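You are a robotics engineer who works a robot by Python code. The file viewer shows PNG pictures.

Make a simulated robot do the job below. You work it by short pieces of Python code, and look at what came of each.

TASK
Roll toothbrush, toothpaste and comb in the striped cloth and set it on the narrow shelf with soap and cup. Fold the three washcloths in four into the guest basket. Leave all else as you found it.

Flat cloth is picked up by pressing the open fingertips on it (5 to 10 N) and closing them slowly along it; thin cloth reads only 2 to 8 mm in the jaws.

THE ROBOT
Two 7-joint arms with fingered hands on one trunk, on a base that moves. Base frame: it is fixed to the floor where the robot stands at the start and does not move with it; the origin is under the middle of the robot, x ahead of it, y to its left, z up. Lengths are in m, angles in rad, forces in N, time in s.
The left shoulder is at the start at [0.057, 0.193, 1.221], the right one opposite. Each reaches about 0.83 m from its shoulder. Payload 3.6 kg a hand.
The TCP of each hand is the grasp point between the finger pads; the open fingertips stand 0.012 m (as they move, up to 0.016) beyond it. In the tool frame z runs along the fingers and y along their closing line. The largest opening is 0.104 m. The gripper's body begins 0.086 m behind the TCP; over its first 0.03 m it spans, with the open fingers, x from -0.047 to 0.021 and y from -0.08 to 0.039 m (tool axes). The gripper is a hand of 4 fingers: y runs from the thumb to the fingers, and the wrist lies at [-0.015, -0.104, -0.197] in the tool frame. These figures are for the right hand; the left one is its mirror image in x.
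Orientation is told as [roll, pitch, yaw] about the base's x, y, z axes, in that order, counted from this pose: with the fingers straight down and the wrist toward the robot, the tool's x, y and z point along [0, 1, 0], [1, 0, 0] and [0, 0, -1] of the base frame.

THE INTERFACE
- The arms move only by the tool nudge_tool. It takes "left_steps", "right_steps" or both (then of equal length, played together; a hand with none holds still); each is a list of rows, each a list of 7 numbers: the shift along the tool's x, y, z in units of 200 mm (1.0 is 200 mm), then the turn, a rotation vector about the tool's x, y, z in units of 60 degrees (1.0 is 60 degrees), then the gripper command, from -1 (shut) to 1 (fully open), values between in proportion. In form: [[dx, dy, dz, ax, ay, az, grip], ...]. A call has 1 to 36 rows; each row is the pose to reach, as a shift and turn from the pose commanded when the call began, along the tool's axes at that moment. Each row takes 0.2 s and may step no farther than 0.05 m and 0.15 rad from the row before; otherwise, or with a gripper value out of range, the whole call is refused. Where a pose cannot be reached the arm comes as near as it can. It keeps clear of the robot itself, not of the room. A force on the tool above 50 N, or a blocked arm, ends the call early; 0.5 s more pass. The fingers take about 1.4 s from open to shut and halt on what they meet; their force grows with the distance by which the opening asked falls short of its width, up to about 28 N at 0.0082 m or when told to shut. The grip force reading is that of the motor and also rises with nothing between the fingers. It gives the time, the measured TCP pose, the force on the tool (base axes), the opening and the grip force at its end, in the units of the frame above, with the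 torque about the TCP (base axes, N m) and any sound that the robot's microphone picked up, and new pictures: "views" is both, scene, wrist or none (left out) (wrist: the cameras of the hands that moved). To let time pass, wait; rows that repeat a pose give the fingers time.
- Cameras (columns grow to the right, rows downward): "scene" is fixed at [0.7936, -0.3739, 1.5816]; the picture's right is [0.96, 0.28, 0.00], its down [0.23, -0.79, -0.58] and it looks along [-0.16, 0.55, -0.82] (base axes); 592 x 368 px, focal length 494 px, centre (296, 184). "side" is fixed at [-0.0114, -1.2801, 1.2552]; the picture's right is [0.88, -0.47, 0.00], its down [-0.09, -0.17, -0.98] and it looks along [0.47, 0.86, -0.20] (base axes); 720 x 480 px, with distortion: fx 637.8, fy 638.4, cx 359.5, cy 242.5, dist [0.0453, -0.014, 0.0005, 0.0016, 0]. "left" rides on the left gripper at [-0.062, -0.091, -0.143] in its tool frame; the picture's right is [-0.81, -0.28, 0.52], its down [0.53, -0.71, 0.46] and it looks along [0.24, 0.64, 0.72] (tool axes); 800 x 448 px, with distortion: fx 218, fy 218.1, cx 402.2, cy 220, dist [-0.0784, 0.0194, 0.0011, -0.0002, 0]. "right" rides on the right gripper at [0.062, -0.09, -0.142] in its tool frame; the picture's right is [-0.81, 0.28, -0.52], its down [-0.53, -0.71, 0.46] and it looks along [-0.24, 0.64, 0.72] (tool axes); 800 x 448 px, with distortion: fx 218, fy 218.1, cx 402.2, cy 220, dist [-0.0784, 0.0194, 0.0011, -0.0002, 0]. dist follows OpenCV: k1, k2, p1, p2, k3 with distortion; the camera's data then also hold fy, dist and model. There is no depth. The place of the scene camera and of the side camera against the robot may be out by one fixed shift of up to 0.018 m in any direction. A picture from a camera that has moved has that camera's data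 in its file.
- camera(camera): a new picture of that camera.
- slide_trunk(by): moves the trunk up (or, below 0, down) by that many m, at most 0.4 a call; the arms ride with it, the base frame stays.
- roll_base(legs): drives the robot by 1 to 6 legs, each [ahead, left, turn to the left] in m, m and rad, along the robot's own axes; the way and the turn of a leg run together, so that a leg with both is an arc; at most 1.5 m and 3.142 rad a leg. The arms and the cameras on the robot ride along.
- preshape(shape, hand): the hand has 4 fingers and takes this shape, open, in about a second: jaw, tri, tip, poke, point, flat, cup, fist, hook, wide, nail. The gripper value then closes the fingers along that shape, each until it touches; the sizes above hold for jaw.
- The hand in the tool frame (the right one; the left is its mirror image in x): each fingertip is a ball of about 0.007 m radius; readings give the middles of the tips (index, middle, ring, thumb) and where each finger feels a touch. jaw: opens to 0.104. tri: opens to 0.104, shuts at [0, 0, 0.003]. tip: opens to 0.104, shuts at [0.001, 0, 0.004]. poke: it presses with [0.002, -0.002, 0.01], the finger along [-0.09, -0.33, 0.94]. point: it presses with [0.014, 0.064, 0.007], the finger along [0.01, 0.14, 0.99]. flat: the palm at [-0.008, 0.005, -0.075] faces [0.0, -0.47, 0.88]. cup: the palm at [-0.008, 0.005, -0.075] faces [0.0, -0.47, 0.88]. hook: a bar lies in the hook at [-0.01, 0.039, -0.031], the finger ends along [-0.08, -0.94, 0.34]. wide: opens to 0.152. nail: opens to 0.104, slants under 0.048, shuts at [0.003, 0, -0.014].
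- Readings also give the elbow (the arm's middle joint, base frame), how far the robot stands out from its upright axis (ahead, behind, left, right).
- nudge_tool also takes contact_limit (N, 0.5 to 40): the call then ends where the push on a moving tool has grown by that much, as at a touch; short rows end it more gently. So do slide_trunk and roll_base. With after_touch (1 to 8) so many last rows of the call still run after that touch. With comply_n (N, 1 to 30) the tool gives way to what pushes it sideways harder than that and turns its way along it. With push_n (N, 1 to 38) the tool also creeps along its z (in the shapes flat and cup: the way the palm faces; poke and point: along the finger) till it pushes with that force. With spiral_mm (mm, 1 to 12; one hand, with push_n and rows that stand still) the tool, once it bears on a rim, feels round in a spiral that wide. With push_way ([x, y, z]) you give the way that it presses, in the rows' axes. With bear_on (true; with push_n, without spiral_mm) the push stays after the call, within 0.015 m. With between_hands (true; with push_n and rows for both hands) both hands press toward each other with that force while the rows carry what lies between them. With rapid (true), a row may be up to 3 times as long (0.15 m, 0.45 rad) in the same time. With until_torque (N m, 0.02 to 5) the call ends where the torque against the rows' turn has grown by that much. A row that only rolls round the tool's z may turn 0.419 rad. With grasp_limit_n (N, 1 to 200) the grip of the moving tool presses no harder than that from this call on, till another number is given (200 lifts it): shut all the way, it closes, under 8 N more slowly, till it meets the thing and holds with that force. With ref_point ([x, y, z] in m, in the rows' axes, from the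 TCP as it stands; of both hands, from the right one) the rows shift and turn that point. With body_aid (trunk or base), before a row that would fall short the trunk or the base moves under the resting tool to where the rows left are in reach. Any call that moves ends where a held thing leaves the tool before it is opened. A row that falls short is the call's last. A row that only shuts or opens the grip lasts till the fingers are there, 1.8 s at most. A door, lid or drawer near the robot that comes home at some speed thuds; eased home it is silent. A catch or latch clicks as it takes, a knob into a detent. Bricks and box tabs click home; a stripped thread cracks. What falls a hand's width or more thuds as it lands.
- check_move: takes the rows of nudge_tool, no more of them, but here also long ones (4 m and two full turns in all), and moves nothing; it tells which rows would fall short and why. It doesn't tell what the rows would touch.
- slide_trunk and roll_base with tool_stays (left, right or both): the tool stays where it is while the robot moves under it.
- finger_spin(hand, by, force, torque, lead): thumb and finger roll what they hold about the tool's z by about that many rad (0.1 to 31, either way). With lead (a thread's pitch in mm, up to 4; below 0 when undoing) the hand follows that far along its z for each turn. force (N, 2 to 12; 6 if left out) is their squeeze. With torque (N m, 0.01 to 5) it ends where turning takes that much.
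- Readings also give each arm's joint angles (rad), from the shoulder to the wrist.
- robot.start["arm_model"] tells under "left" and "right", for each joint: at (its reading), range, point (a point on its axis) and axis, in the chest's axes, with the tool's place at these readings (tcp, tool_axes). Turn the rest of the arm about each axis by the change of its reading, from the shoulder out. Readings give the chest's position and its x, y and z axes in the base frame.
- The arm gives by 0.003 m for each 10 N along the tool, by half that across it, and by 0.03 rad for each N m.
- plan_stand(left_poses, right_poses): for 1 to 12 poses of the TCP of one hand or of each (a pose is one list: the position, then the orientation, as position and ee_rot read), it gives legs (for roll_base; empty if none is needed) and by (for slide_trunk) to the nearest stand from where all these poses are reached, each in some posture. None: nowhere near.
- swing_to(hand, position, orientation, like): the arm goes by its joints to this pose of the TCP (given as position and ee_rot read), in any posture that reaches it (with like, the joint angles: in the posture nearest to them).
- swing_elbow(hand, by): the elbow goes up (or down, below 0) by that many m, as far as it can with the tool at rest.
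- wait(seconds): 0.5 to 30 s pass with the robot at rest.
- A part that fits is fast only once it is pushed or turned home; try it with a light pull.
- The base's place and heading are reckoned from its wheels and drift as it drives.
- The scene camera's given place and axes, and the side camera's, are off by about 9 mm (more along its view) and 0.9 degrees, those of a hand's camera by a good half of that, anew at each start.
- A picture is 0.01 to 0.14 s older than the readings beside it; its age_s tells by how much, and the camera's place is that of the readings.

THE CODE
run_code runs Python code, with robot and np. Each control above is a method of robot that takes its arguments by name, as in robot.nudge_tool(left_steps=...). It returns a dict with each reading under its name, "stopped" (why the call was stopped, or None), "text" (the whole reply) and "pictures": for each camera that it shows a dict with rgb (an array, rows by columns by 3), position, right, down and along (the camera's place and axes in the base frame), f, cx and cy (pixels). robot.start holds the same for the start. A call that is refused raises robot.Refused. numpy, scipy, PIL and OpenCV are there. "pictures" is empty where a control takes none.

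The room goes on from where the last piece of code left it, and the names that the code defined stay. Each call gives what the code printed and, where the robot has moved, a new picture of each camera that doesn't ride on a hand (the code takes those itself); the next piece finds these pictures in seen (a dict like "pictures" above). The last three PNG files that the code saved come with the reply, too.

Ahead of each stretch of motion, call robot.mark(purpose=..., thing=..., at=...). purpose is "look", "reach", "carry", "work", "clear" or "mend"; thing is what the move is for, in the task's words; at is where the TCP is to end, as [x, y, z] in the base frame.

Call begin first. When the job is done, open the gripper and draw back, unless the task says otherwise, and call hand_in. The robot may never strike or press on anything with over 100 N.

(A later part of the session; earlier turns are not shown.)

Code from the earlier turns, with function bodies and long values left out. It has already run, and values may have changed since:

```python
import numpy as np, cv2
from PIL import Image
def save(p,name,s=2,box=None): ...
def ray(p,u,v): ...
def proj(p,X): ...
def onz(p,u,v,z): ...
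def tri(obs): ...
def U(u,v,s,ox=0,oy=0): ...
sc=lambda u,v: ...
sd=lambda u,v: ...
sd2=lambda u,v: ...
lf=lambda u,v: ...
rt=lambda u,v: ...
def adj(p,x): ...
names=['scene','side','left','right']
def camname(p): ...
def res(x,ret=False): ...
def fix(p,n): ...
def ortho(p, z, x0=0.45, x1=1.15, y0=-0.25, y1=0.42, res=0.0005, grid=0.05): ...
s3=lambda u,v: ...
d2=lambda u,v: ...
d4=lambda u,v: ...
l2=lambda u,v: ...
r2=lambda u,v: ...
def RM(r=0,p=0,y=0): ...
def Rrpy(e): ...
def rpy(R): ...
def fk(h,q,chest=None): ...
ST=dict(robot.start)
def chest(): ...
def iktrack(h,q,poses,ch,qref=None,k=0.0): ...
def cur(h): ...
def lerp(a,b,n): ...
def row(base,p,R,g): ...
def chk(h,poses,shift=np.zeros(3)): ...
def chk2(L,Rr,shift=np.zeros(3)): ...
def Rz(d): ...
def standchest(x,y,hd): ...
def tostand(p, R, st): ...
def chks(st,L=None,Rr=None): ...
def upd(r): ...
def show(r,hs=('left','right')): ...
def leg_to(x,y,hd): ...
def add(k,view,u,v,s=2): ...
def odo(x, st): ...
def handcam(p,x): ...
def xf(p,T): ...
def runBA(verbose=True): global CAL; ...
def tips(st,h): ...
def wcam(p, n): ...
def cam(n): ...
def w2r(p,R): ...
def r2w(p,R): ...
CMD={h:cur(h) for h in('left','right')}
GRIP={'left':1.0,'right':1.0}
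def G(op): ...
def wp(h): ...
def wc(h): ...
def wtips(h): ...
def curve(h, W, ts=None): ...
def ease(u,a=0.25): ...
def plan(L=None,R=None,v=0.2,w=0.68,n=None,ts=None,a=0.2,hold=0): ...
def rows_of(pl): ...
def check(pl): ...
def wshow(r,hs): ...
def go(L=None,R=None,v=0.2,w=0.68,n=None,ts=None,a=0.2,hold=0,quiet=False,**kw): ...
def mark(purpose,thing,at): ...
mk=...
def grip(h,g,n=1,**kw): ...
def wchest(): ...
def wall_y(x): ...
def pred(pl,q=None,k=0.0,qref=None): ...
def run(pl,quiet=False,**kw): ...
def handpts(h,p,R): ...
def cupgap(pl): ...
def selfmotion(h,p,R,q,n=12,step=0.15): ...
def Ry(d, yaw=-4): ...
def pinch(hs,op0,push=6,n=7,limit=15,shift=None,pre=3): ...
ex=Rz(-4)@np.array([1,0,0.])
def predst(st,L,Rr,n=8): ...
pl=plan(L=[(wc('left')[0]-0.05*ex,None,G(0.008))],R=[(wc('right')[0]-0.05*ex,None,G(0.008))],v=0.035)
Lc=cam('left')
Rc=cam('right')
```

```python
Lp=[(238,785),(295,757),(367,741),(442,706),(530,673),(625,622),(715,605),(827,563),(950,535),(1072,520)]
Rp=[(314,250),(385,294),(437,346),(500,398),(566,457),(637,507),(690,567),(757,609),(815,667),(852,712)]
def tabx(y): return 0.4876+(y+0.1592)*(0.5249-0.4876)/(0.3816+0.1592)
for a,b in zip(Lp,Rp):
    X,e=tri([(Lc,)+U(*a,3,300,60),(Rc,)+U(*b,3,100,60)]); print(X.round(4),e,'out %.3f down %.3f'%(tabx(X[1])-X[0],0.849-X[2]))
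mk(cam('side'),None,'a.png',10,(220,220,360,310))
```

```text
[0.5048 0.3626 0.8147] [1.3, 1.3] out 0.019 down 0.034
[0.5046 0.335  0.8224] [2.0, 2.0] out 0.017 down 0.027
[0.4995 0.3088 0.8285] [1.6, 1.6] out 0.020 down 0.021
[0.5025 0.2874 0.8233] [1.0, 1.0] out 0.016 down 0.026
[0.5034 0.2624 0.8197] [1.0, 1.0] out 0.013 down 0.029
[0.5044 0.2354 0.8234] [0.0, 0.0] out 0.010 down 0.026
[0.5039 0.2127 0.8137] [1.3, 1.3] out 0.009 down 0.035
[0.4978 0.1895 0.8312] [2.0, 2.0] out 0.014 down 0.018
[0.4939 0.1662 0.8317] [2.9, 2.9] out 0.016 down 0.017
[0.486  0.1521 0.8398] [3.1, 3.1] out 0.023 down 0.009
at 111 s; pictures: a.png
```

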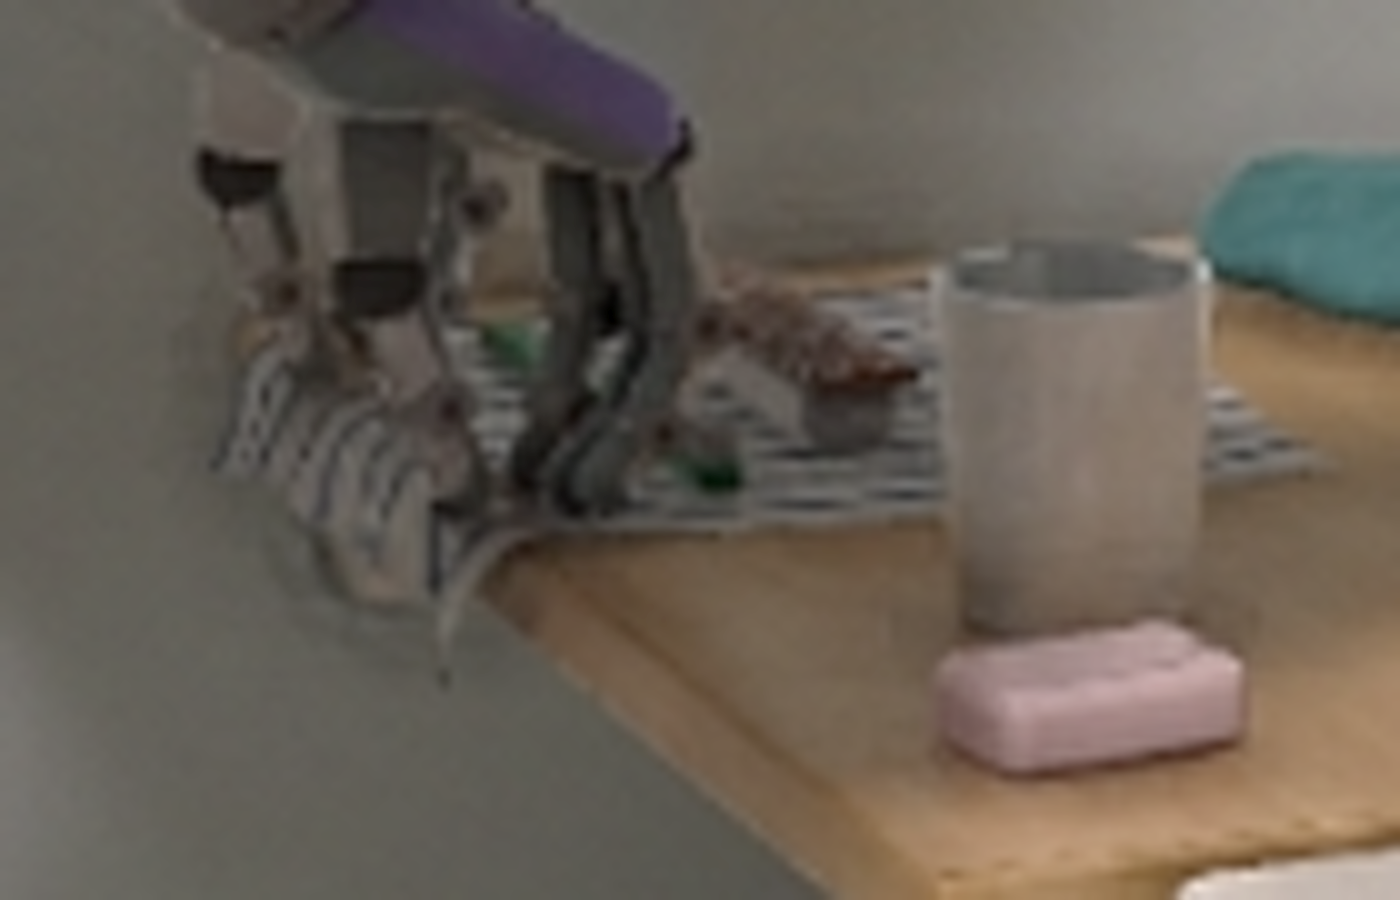

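```python
pl=plan(L=[(wc('left')[0]+0.014*ex,None)],R=[(wc('right')[0]+0.015*ex,None)],v=0.03)
r=run(pl,push_n=4)
Lc=cam('left'); Rc=cam('right'); mk(Lc,wtips('left'),'a.png',3,(300,60,800,448)); mk(Rc,wtips('right'),'b.png',3,(100,60,560,448))
mk(cam('side'),None,'c.png',10,(220,220,360,310))
```

```text
t 111.5 stopped: stopped in row 1 (right hand): the held thing left the tool; the commanded pose is now the measured one
  l [0.5255 0.3054 0.8628] rpy [ 0.2 -0.3  6.2] F [-0.9, -0.2, 0.8] op 0.0082 gf 0.0 elb [0.153 0.243 0.963] q [ 0.    0.49  0.49  2.26  0.7  -1.34 -0.06]
  r [0.5128 0.1564 0.8634] rpy [-0.2  0.  10.2] F [0.2, -0.3, 3.1] op 0.0055 gf 0.1 elb [ 0.553 -0.13   1.076] q [ 1.48 -0.29 -1.79  1.67 -2.65  1.81 -1.23]
  | left joints allow a turn about the tool's z of: [3.665, -0.349]
  | right joints allow a turn about the tool's z of: [0.349, -1.571]
  | stopped in row 1 (right hand): the held thing left the tool; the commanded pose is now the measured one
at 112 s; pictures: scene, side, a.png, b.png, c.png
```

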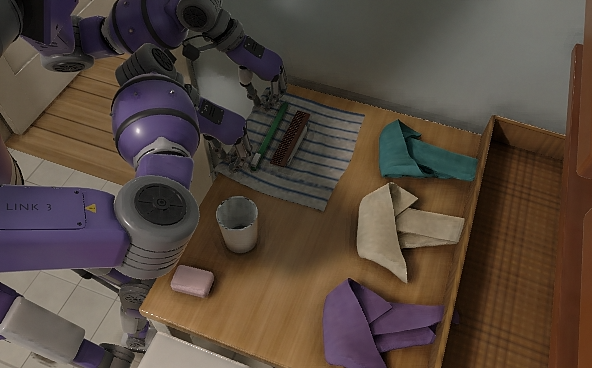

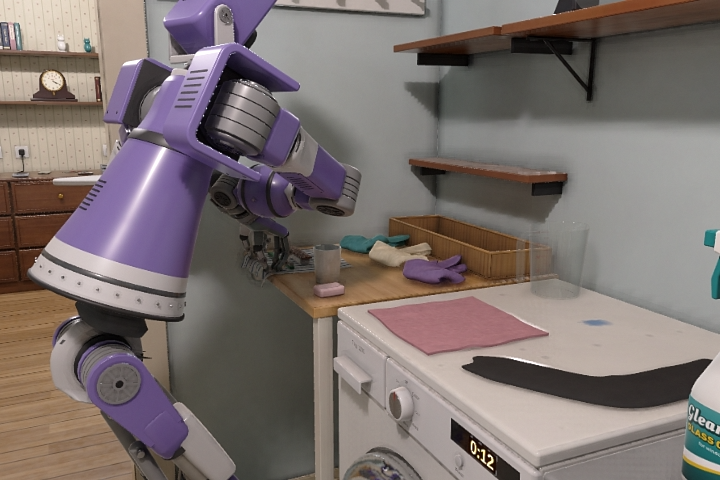

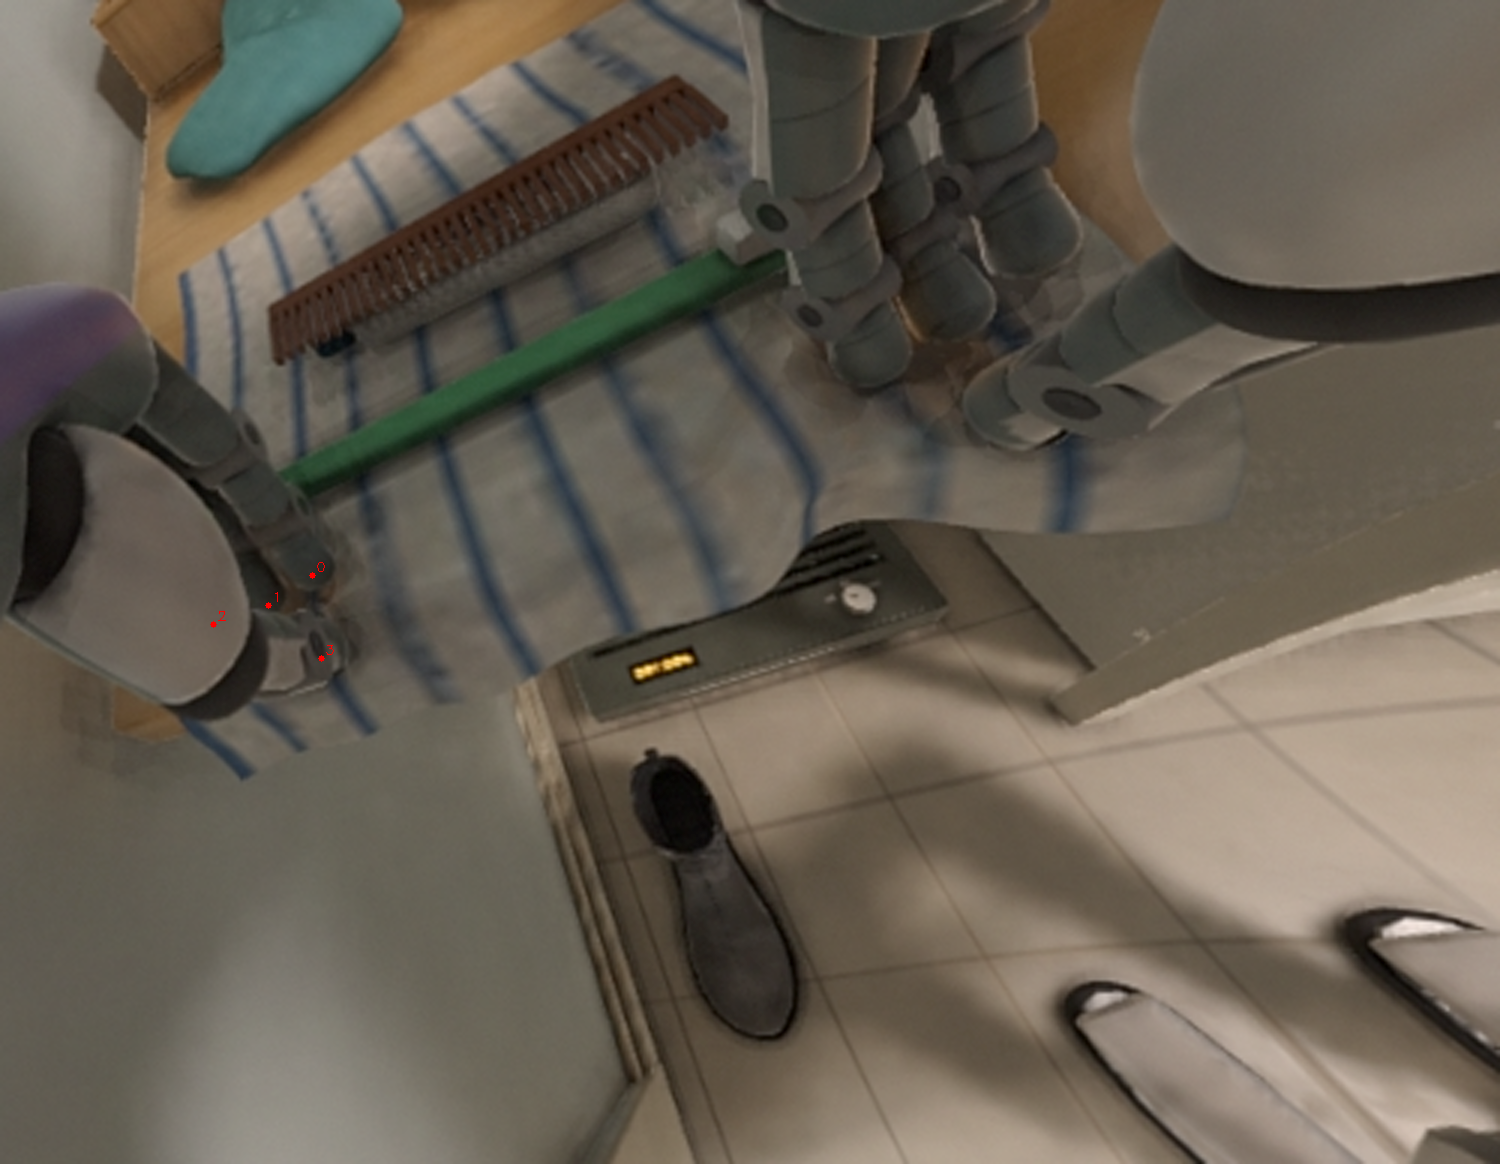

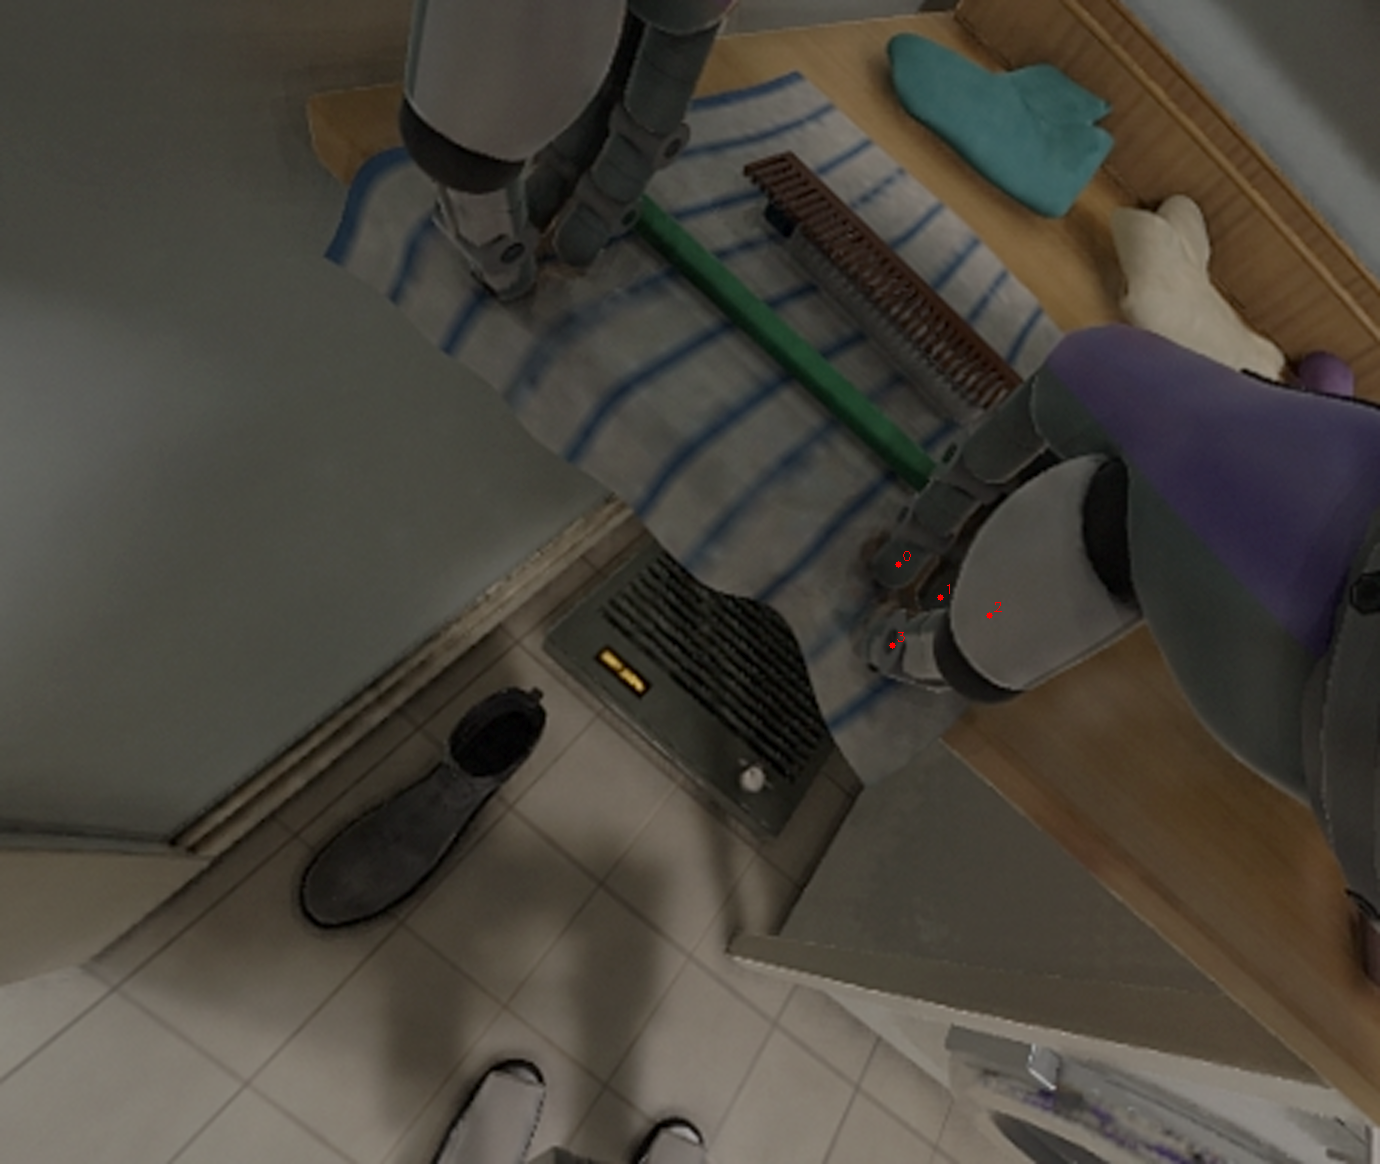

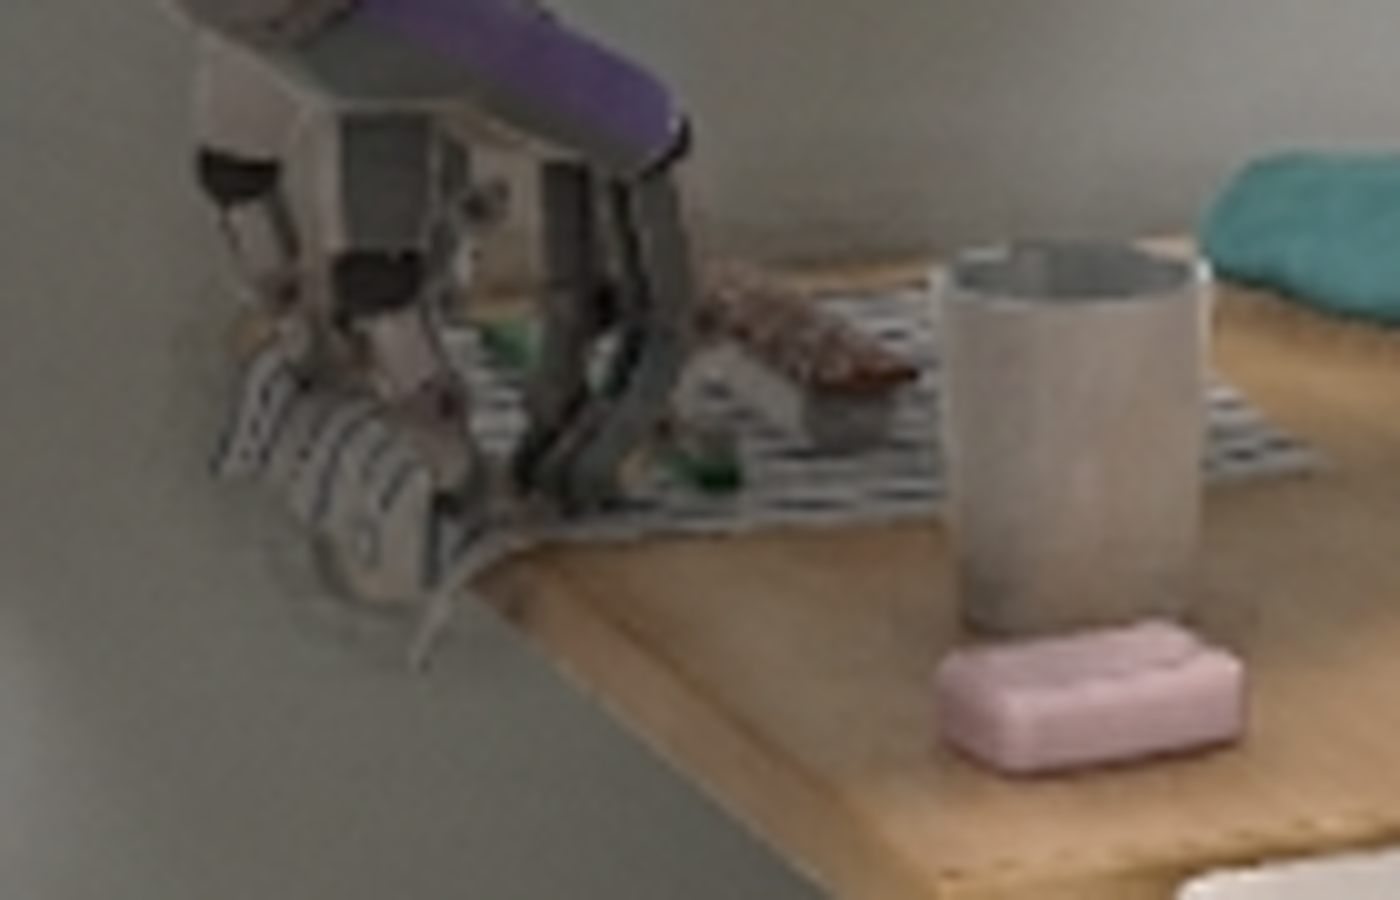

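```python
pl=plan(L=[(wc('left')[0]+0.016*ex,None,G(0.012))],R=[(wc('right')[0]+0.016*ex,None,G(0.012))],v=0.025)
for h in pl: pl[h]=[wc(h)+(G(0.012),)]*2+pl[h]
r=run(pl,push_n=4)
Lc=cam('left'); Rc=cam('right'); mk(Lc,wtips('left'),'a.png',3,(300,60,800,448)); mk(Rc,wtips('right'),'b.png',3,(100,60,560,448))
mk(cam('side'),None,'c.png',10,(220,220,360,310))
```

```text
t 113.7 stopped: None
  l [0.5436 0.3073 0.8609] rpy [ 0.2 -0.3  6.2] F [0.9, 0.7, 1.9] op 0.0143 gf 4.6 elb [0.172 0.251 0.961] q [ 0.06  0.51  0.44  2.22  0.68 -1.35 -0.04]
  r [0.5271 0.1563 0.8623] rpy [-0.3  0.4 10.2] F [-0.1, 0.8, 4.8] op 0.0113 gf 0.0 elb [ 0.556 -0.135  1.082] q [ 1.5  -0.26 -1.78  1.65 -2.63  1.77 -1.25]
  | left joints allow a turn about the tool's z of: [3.665, -0.349]
  | right joints allow a turn about the tool's z of: [0.349, -1.571]
at 114 s; pictures: scene, side, a.png, b.png, c.png
```

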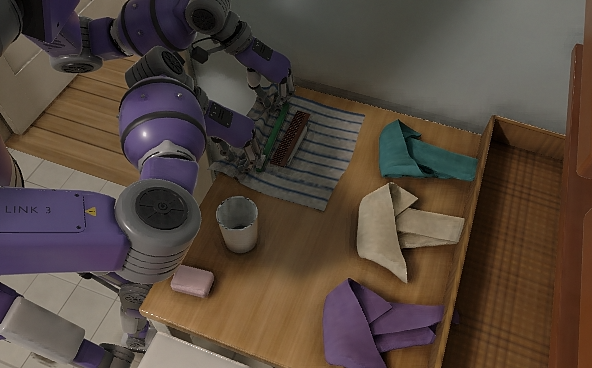

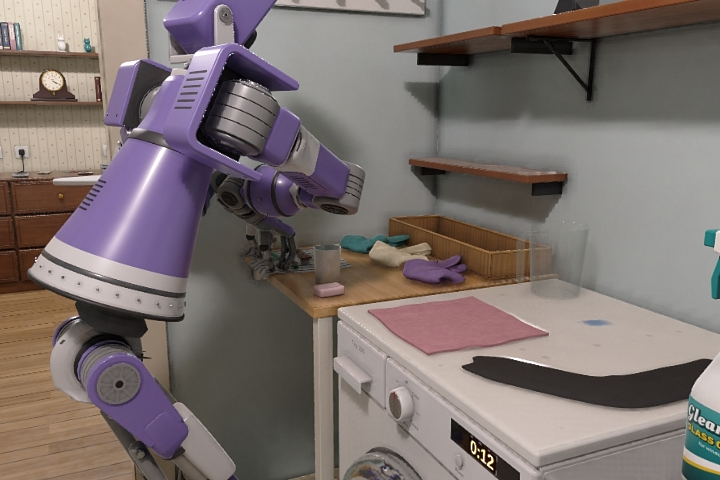

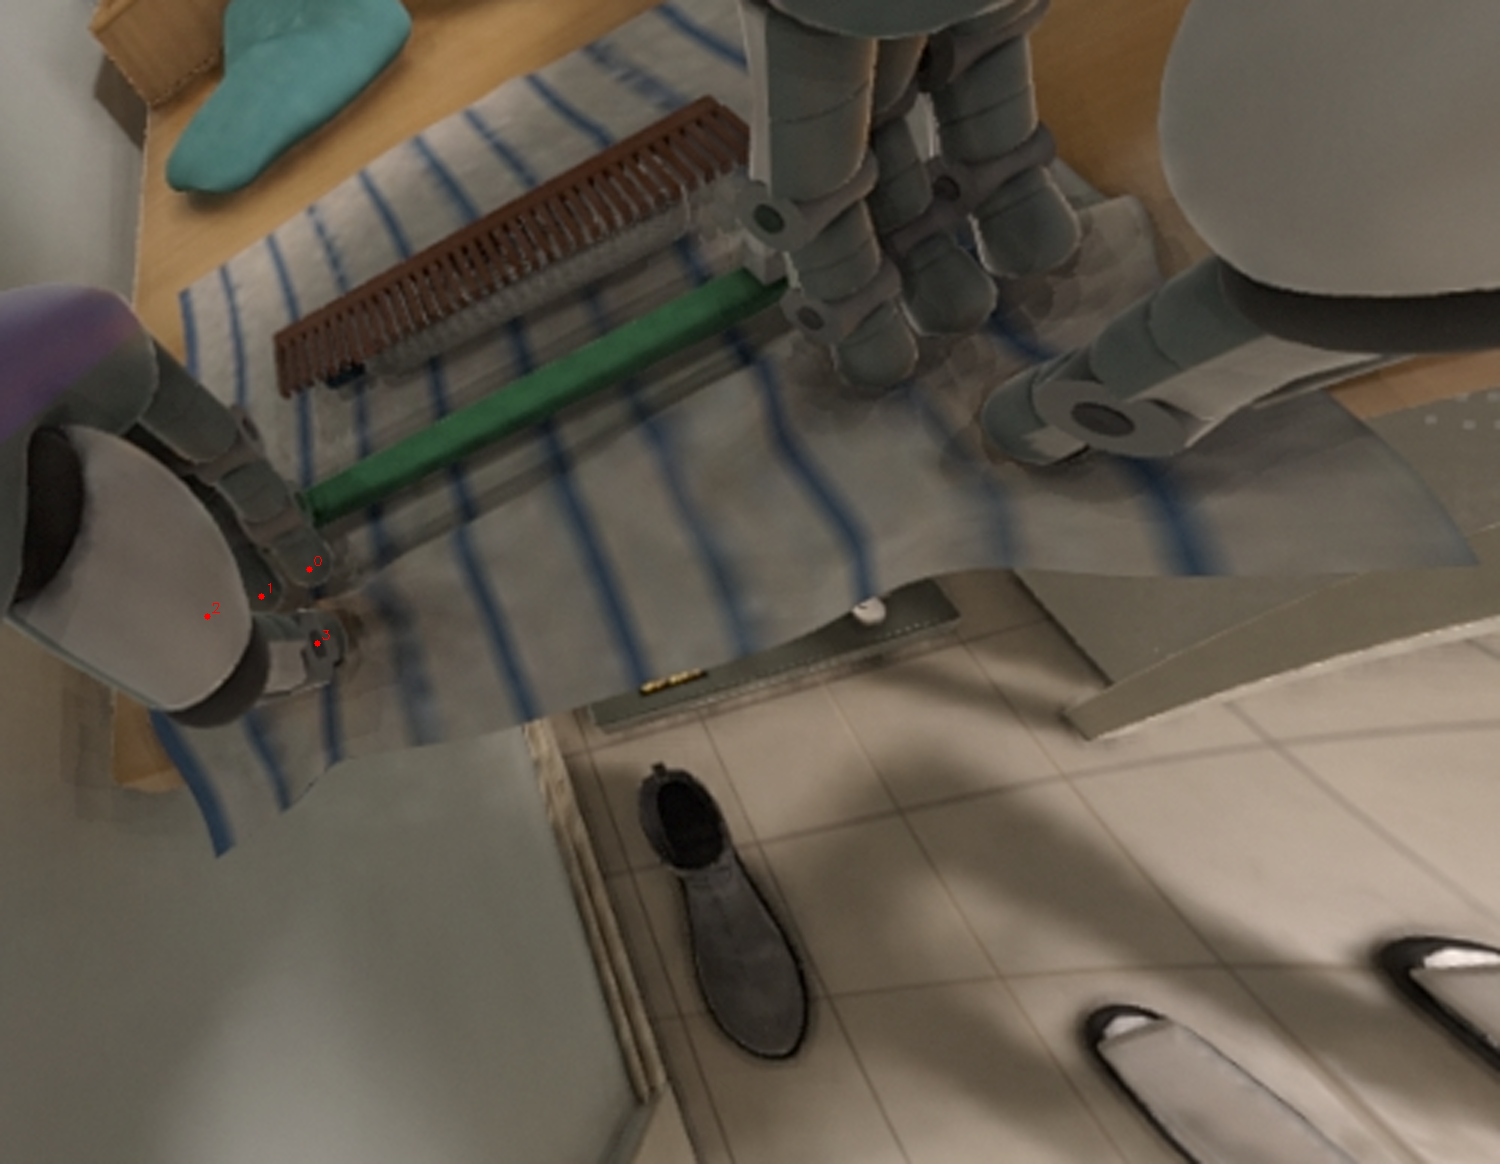

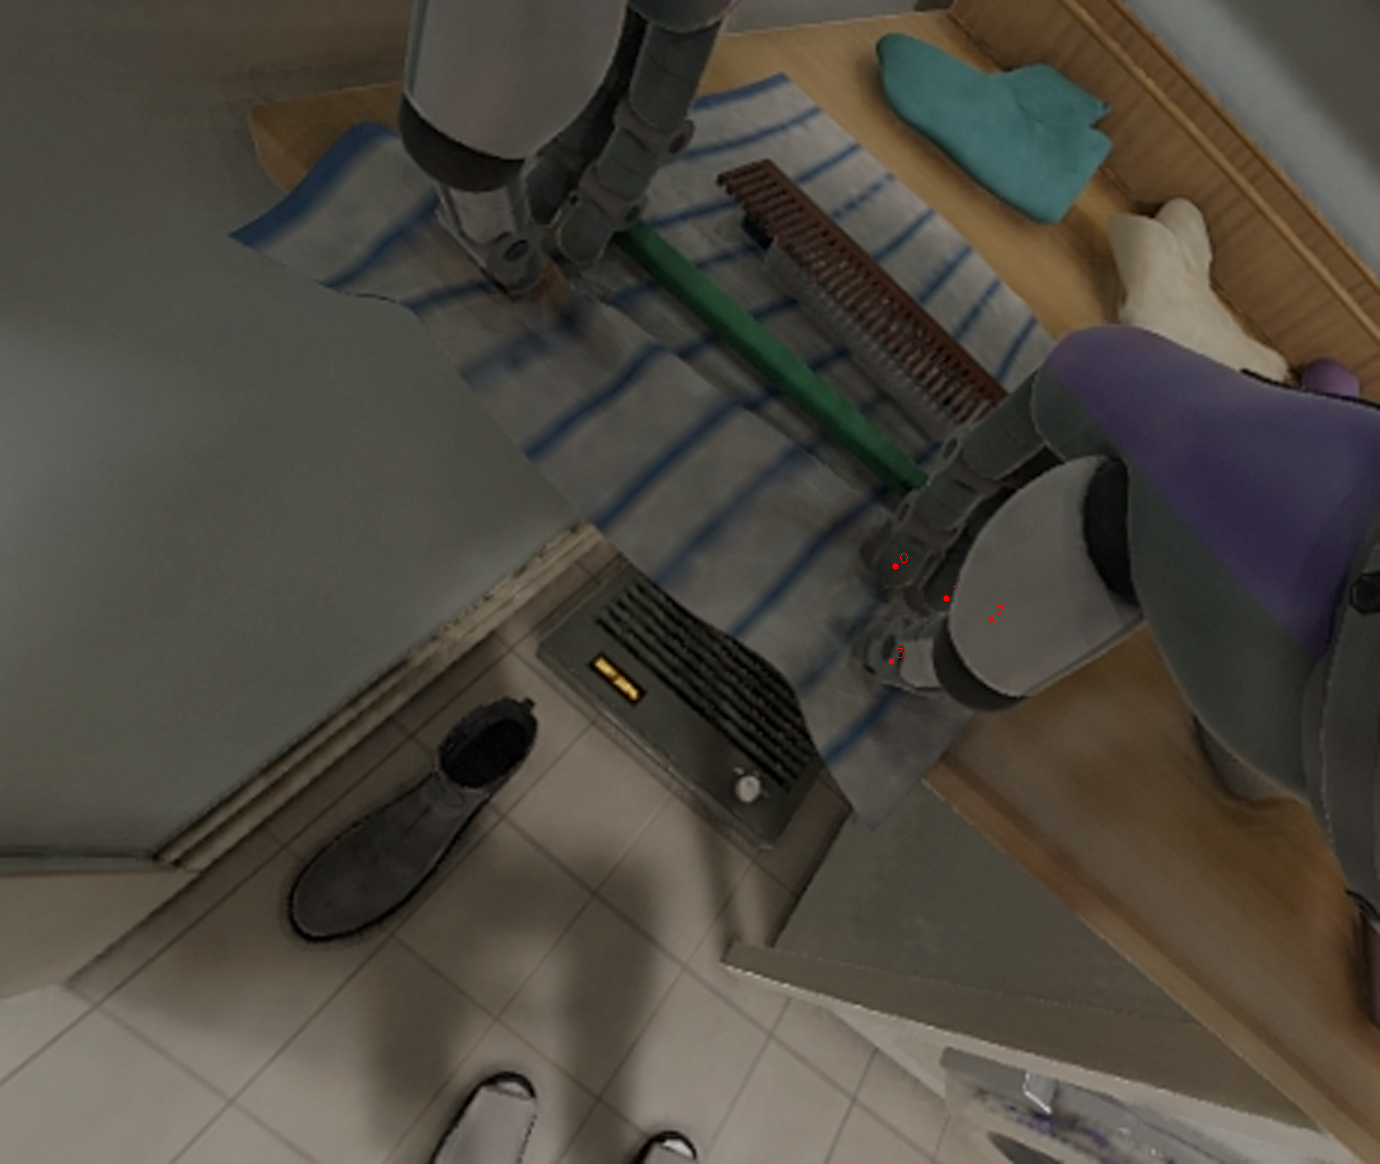

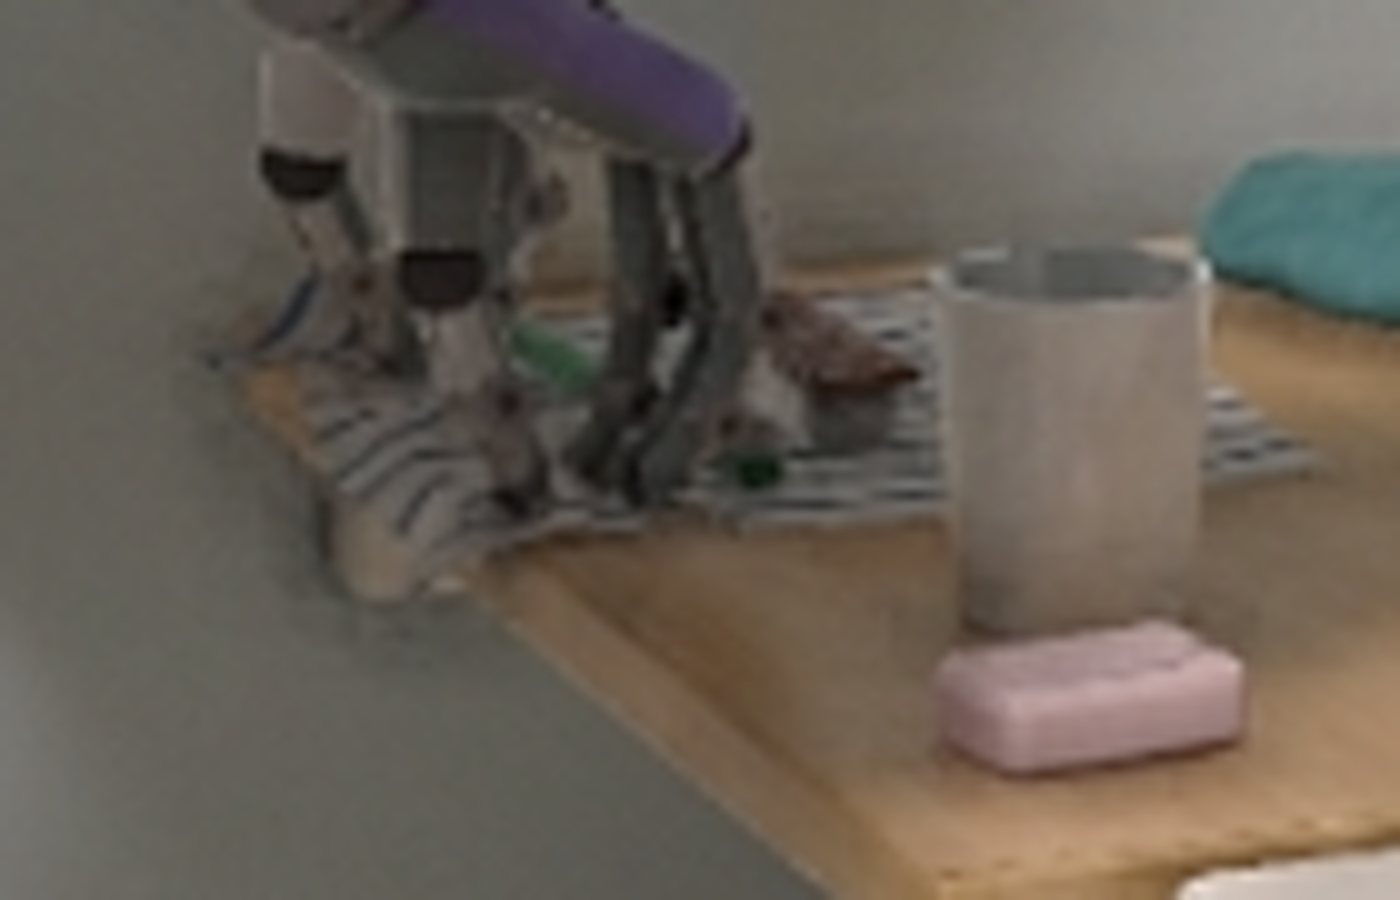

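```python
mark('reach','striped cloth',[0.49,0.303,0.85])
pl=plan(L=[((0.540,0.307,0.878),None,G(0.02)),((0.515,0.30,0.90),None,G(0.045))],R=[((0.524,0.156,0.878),None,G(0.02)),((0.50,0.15,0.90),RM(0,0,20),G(0.045))],v=0.1)
pred(pl)
if check(pl):
    run(pl)
    lg=leg_to(0.11,-0.04,12); print(lg)
    r=upd(robot.roll_base(legs=[lg],tool_stays='both')); wshow(r,['left','right']); print(ST['robot x, y, heading'],ST['stands out'])
    for h in CMD: CMD[h]=cur(h)
    P2={n:robot.camera(camera=n)['pictures'][n] for n in names}
    mk(wcam(P2['left'],'left'),[CAL['out'][k][0] for k in('tabFL','baskFL','baskFR','shelfFL','tabFR')],'a.png',2)
    mk(wcam(P2['right'],'right'),[CAL['out'][k][0] for k in('tabFL','baskFL','baskFR','shelfFL','tabFR')],'b.png',2)
```

```text
left end q [-0.01  0.52  0.57  2.37  0.77 -1.45 -0.  ] err 0.0000 elbow end [0.153 0.254 0.969] min wall gap elbow 0.082 wrist 0.018 min elbow z 0.962
right end q [ 1.57 -0.24 -1.74  1.84 -2.59  1.8  -1.32] err 0.0000 elbow end [ 0.568 -0.14   1.097] min wall gap elbow 0.447 wrist 0.204 min elbow z 1.086
check 3 rows: every row is in reach
t 115.3 stopped: None
  l [0.5187 0.302  0.9029] rpy [ 0.2 -0.3  6.3] F [-0.3, 0.4, -0.1] op 0.04 gf 0.1 elb [0.157 0.258 0.972] q [ 0.    0.53  0.56  2.36  0.77 -1.45  0.  ]
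  r [0.5009 0.1493 0.8992] rpy [-0.3  0.1 20.1] F [0.3, -0.8, 0.1] op 0.0414 gf 0.1 elb [ 0.563 -0.142  1.084] q [ 1.51 -0.23 -1.72  1.83 -2.65  1.82 -1.37]
  | left joints allow a turn about the tool's z of: [3.84, -0.524]
  | right joints allow a turn about the tool's z of: [0.524, -1.396]
[-0.10490898680771739, 0.07870487444832013, 0.06843951023931957]
t 118.7 stopped: None
  l [0.518  0.3009 0.9014] rpy [ 0.3 -0.3  5.9] F [0.4, -0.3, -0.3] op 0.0448 gf 0.0 elb [0.161 0.319 0.954] q [ 0.54  0.5  -0.02  2.14  0.48 -1.54  0.18]
  r [0.5005 0.1489 0.8996] rpy [-0.2  0.2 19.6] F [-0.1, -0.5, 0.9] op 0.0433 gf 0.1 elb [ 0.499 -0.172  1.106] q [ 1.61  0.15 -1.65  1.91 -2.6   1.61 -1.51]
[0.1142, -0.0437, 0.209] [0.534, 0.26, 0.41, 0.269]
at 119 s; pictures: scene, side, a.png, b.png
```

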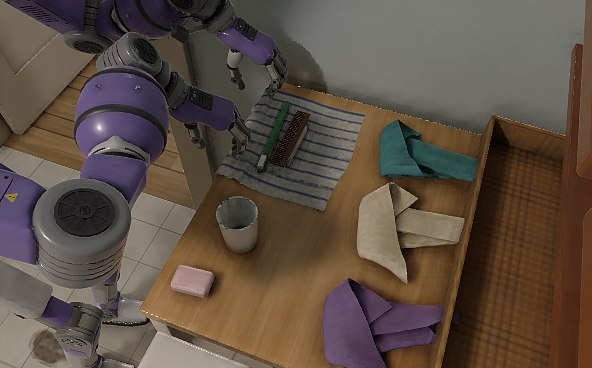

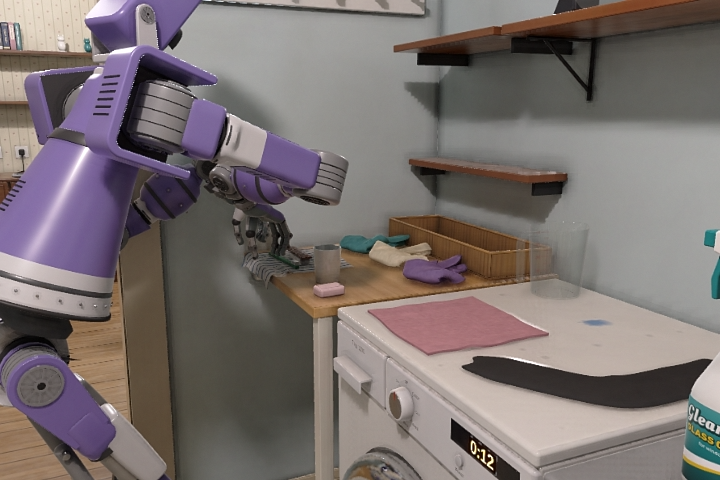

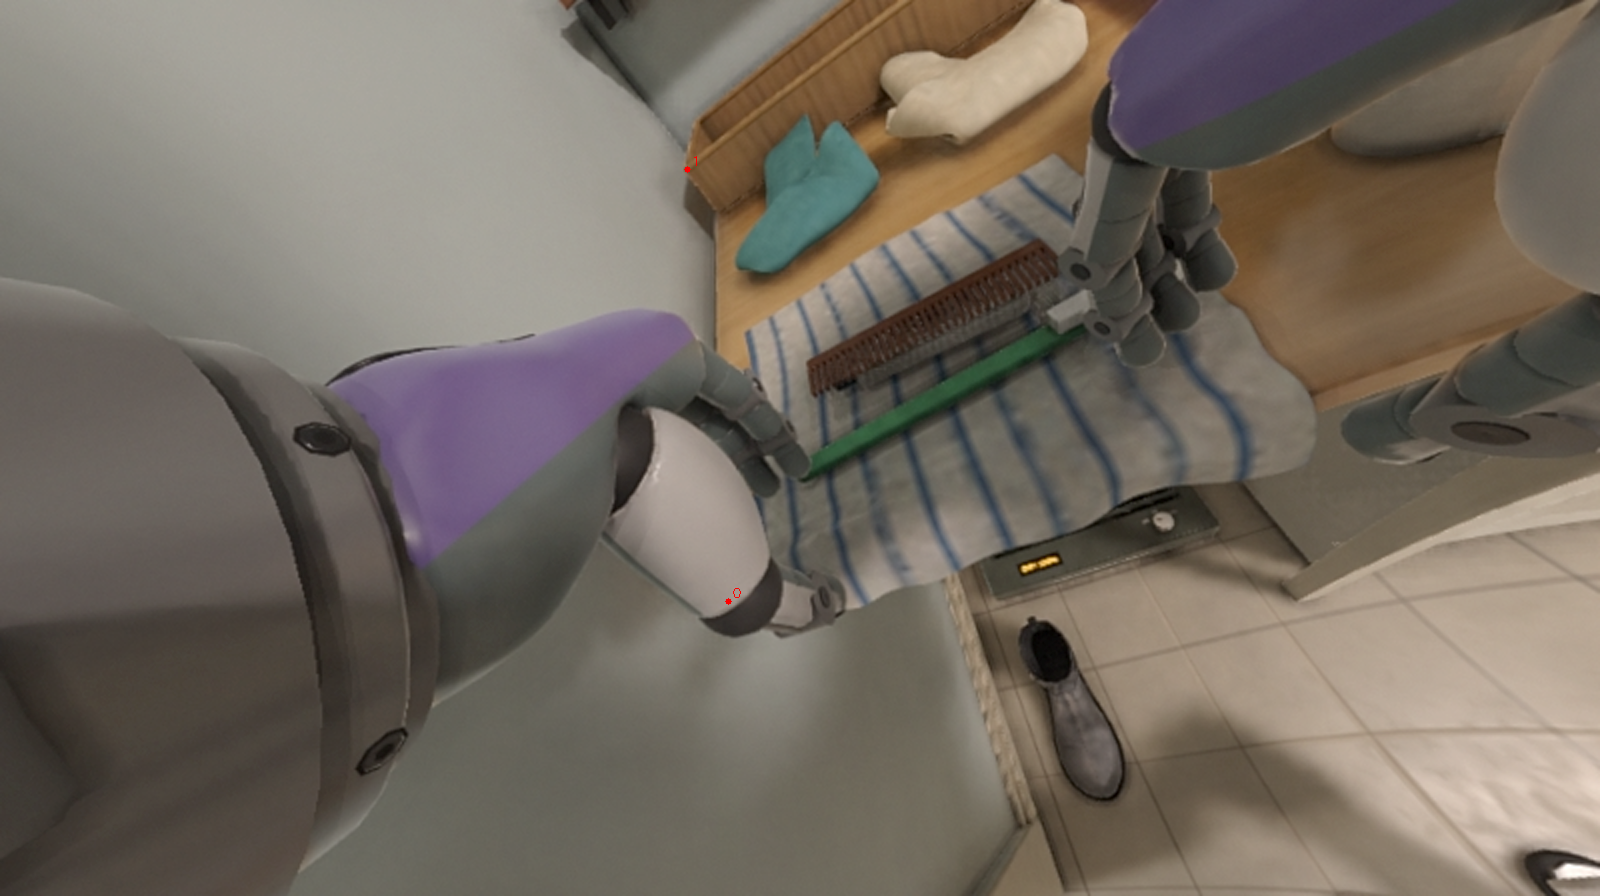

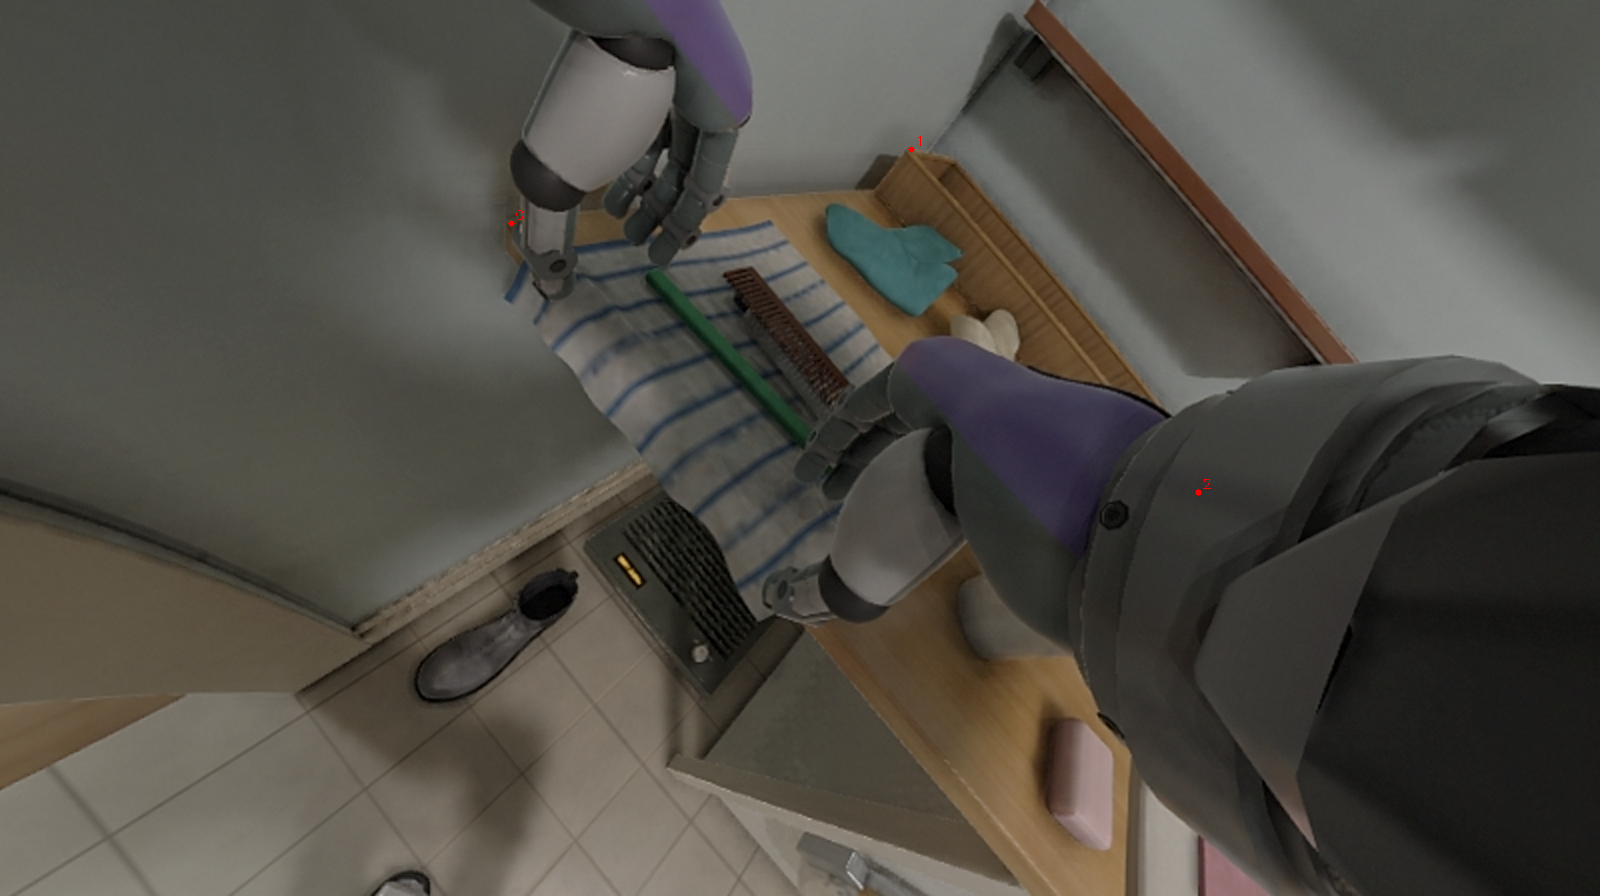

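```python
Lc=wcam(P2['left'],'left'); Rc=wcam(P2['right'],'right')
Lp=[(868,602),(907,583),(957,568),(1010,545),(1062,532),(1118,503),(1180,482),(1243,478),(1305,465)]
Rp=[(555,349),(580,382),(608,415),(641,448),(665,485),(697,515),(722,552),(738,588),(757,621)]
for a,b in zip(Lp,Rp):
    X,e=tri([(Lc,)+U(*a,2),(Rc,)+U(*b,2)]); print(X.round(4),e,'out %.3f down %.3f'%(tabx(X[1])-X[0],0.849-X[2]))
print('table edge',[ (lambda X:(X.round(4),round(tabx(X[1])-X[0],4)))(onz(c,*U(u,v,2),0.849)) for c,u,v in[(Lc,1316,397),(Lc,1460,340),(Rc,830,628),(Rc,1000,826)]])
def toolc(h,X):
    p,R=wp(h); return (R.T@(X-p)).round(4)
# thumb knuckle of the left hand, from both cameras
X,e=tri([(Lc,)+U(822,600,2),(Rc,)+U(557,265,2)]); print('L thumb knuckle pin',toolc('left',X),e,ST['left_fingertips'])
X,e=tri([(Lc,)+U(1490,432,2),(Rc,)+U(781,591,2)]); print('R thumb knuckle pin',toolc('right',X),e,ST['right_fingertips'])
mk(wcam(P2['side'],'side'),np.r_[wtips('left'),wtips('right')],'c.png',10,(210,200,360,310))
```

```text
[0.504  0.3092 0.8274] [0.6, 0.6] out 0.016 down 0.022
[0.5097 0.2908 0.8138] [0.1, 0.1] out 0.009 down 0.035
[0.5057 0.2626 0.82  ] [0.3, 0.3] out 0.011 down 0.029
[0.5053 0.235  0.8237] [0.5, 0.5] out 0.010 down 0.025
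[0.5043 0.2113 0.8166] [1.0, 1.0] out 0.009 down 0.032
[0.5043 0.1856 0.822 ] [0.3, 0.3] out 0.007 down 0.027
[0.5023 0.1601 0.8197] [0.5, 0.5] out 0.007 down 0.029
[0.4948 0.1398 0.8185] [0.0, 0.0] out 0.013 down 0.031
[0.4913 0.1186 0.8152] [0.2, 0.2] out 0.015 down 0.034
table edge [(array([0.5029, 0.1164, 0.849 ]), np.float64(0.0037)), (array([0.5031, 0.0785, 0.849 ]), np.float64(0.0009)), (array([0.5027, 0.0943, 0.849 ]), np.float64(0.0024)), (array([ 0.495, -0.05 ,  0.849]), np.float64(0.0001))]
L thumb knuckle pin [-0.0051 -0.0366 -0.013 ] [1.2, 1.2] [[-0.006, 0.0307, 0.0035], [0.0107, 0.0289, 0.0039], [0.0273, 0.0304, -0.0005], [0.0006, -0.0301, 0.0033]]
R thumb knuckle pin [ 0.0087 -0.0387 -0.0146] [0.1, 0.1] [[0.007, 0.0297, 0.0042], [-0.0109, 0.0293, 0.0043], [-0.0277, 0.0304, -0.0001], [0.0005, -0.0304, 0.003]]
at 119 s; pictures: c.png
```

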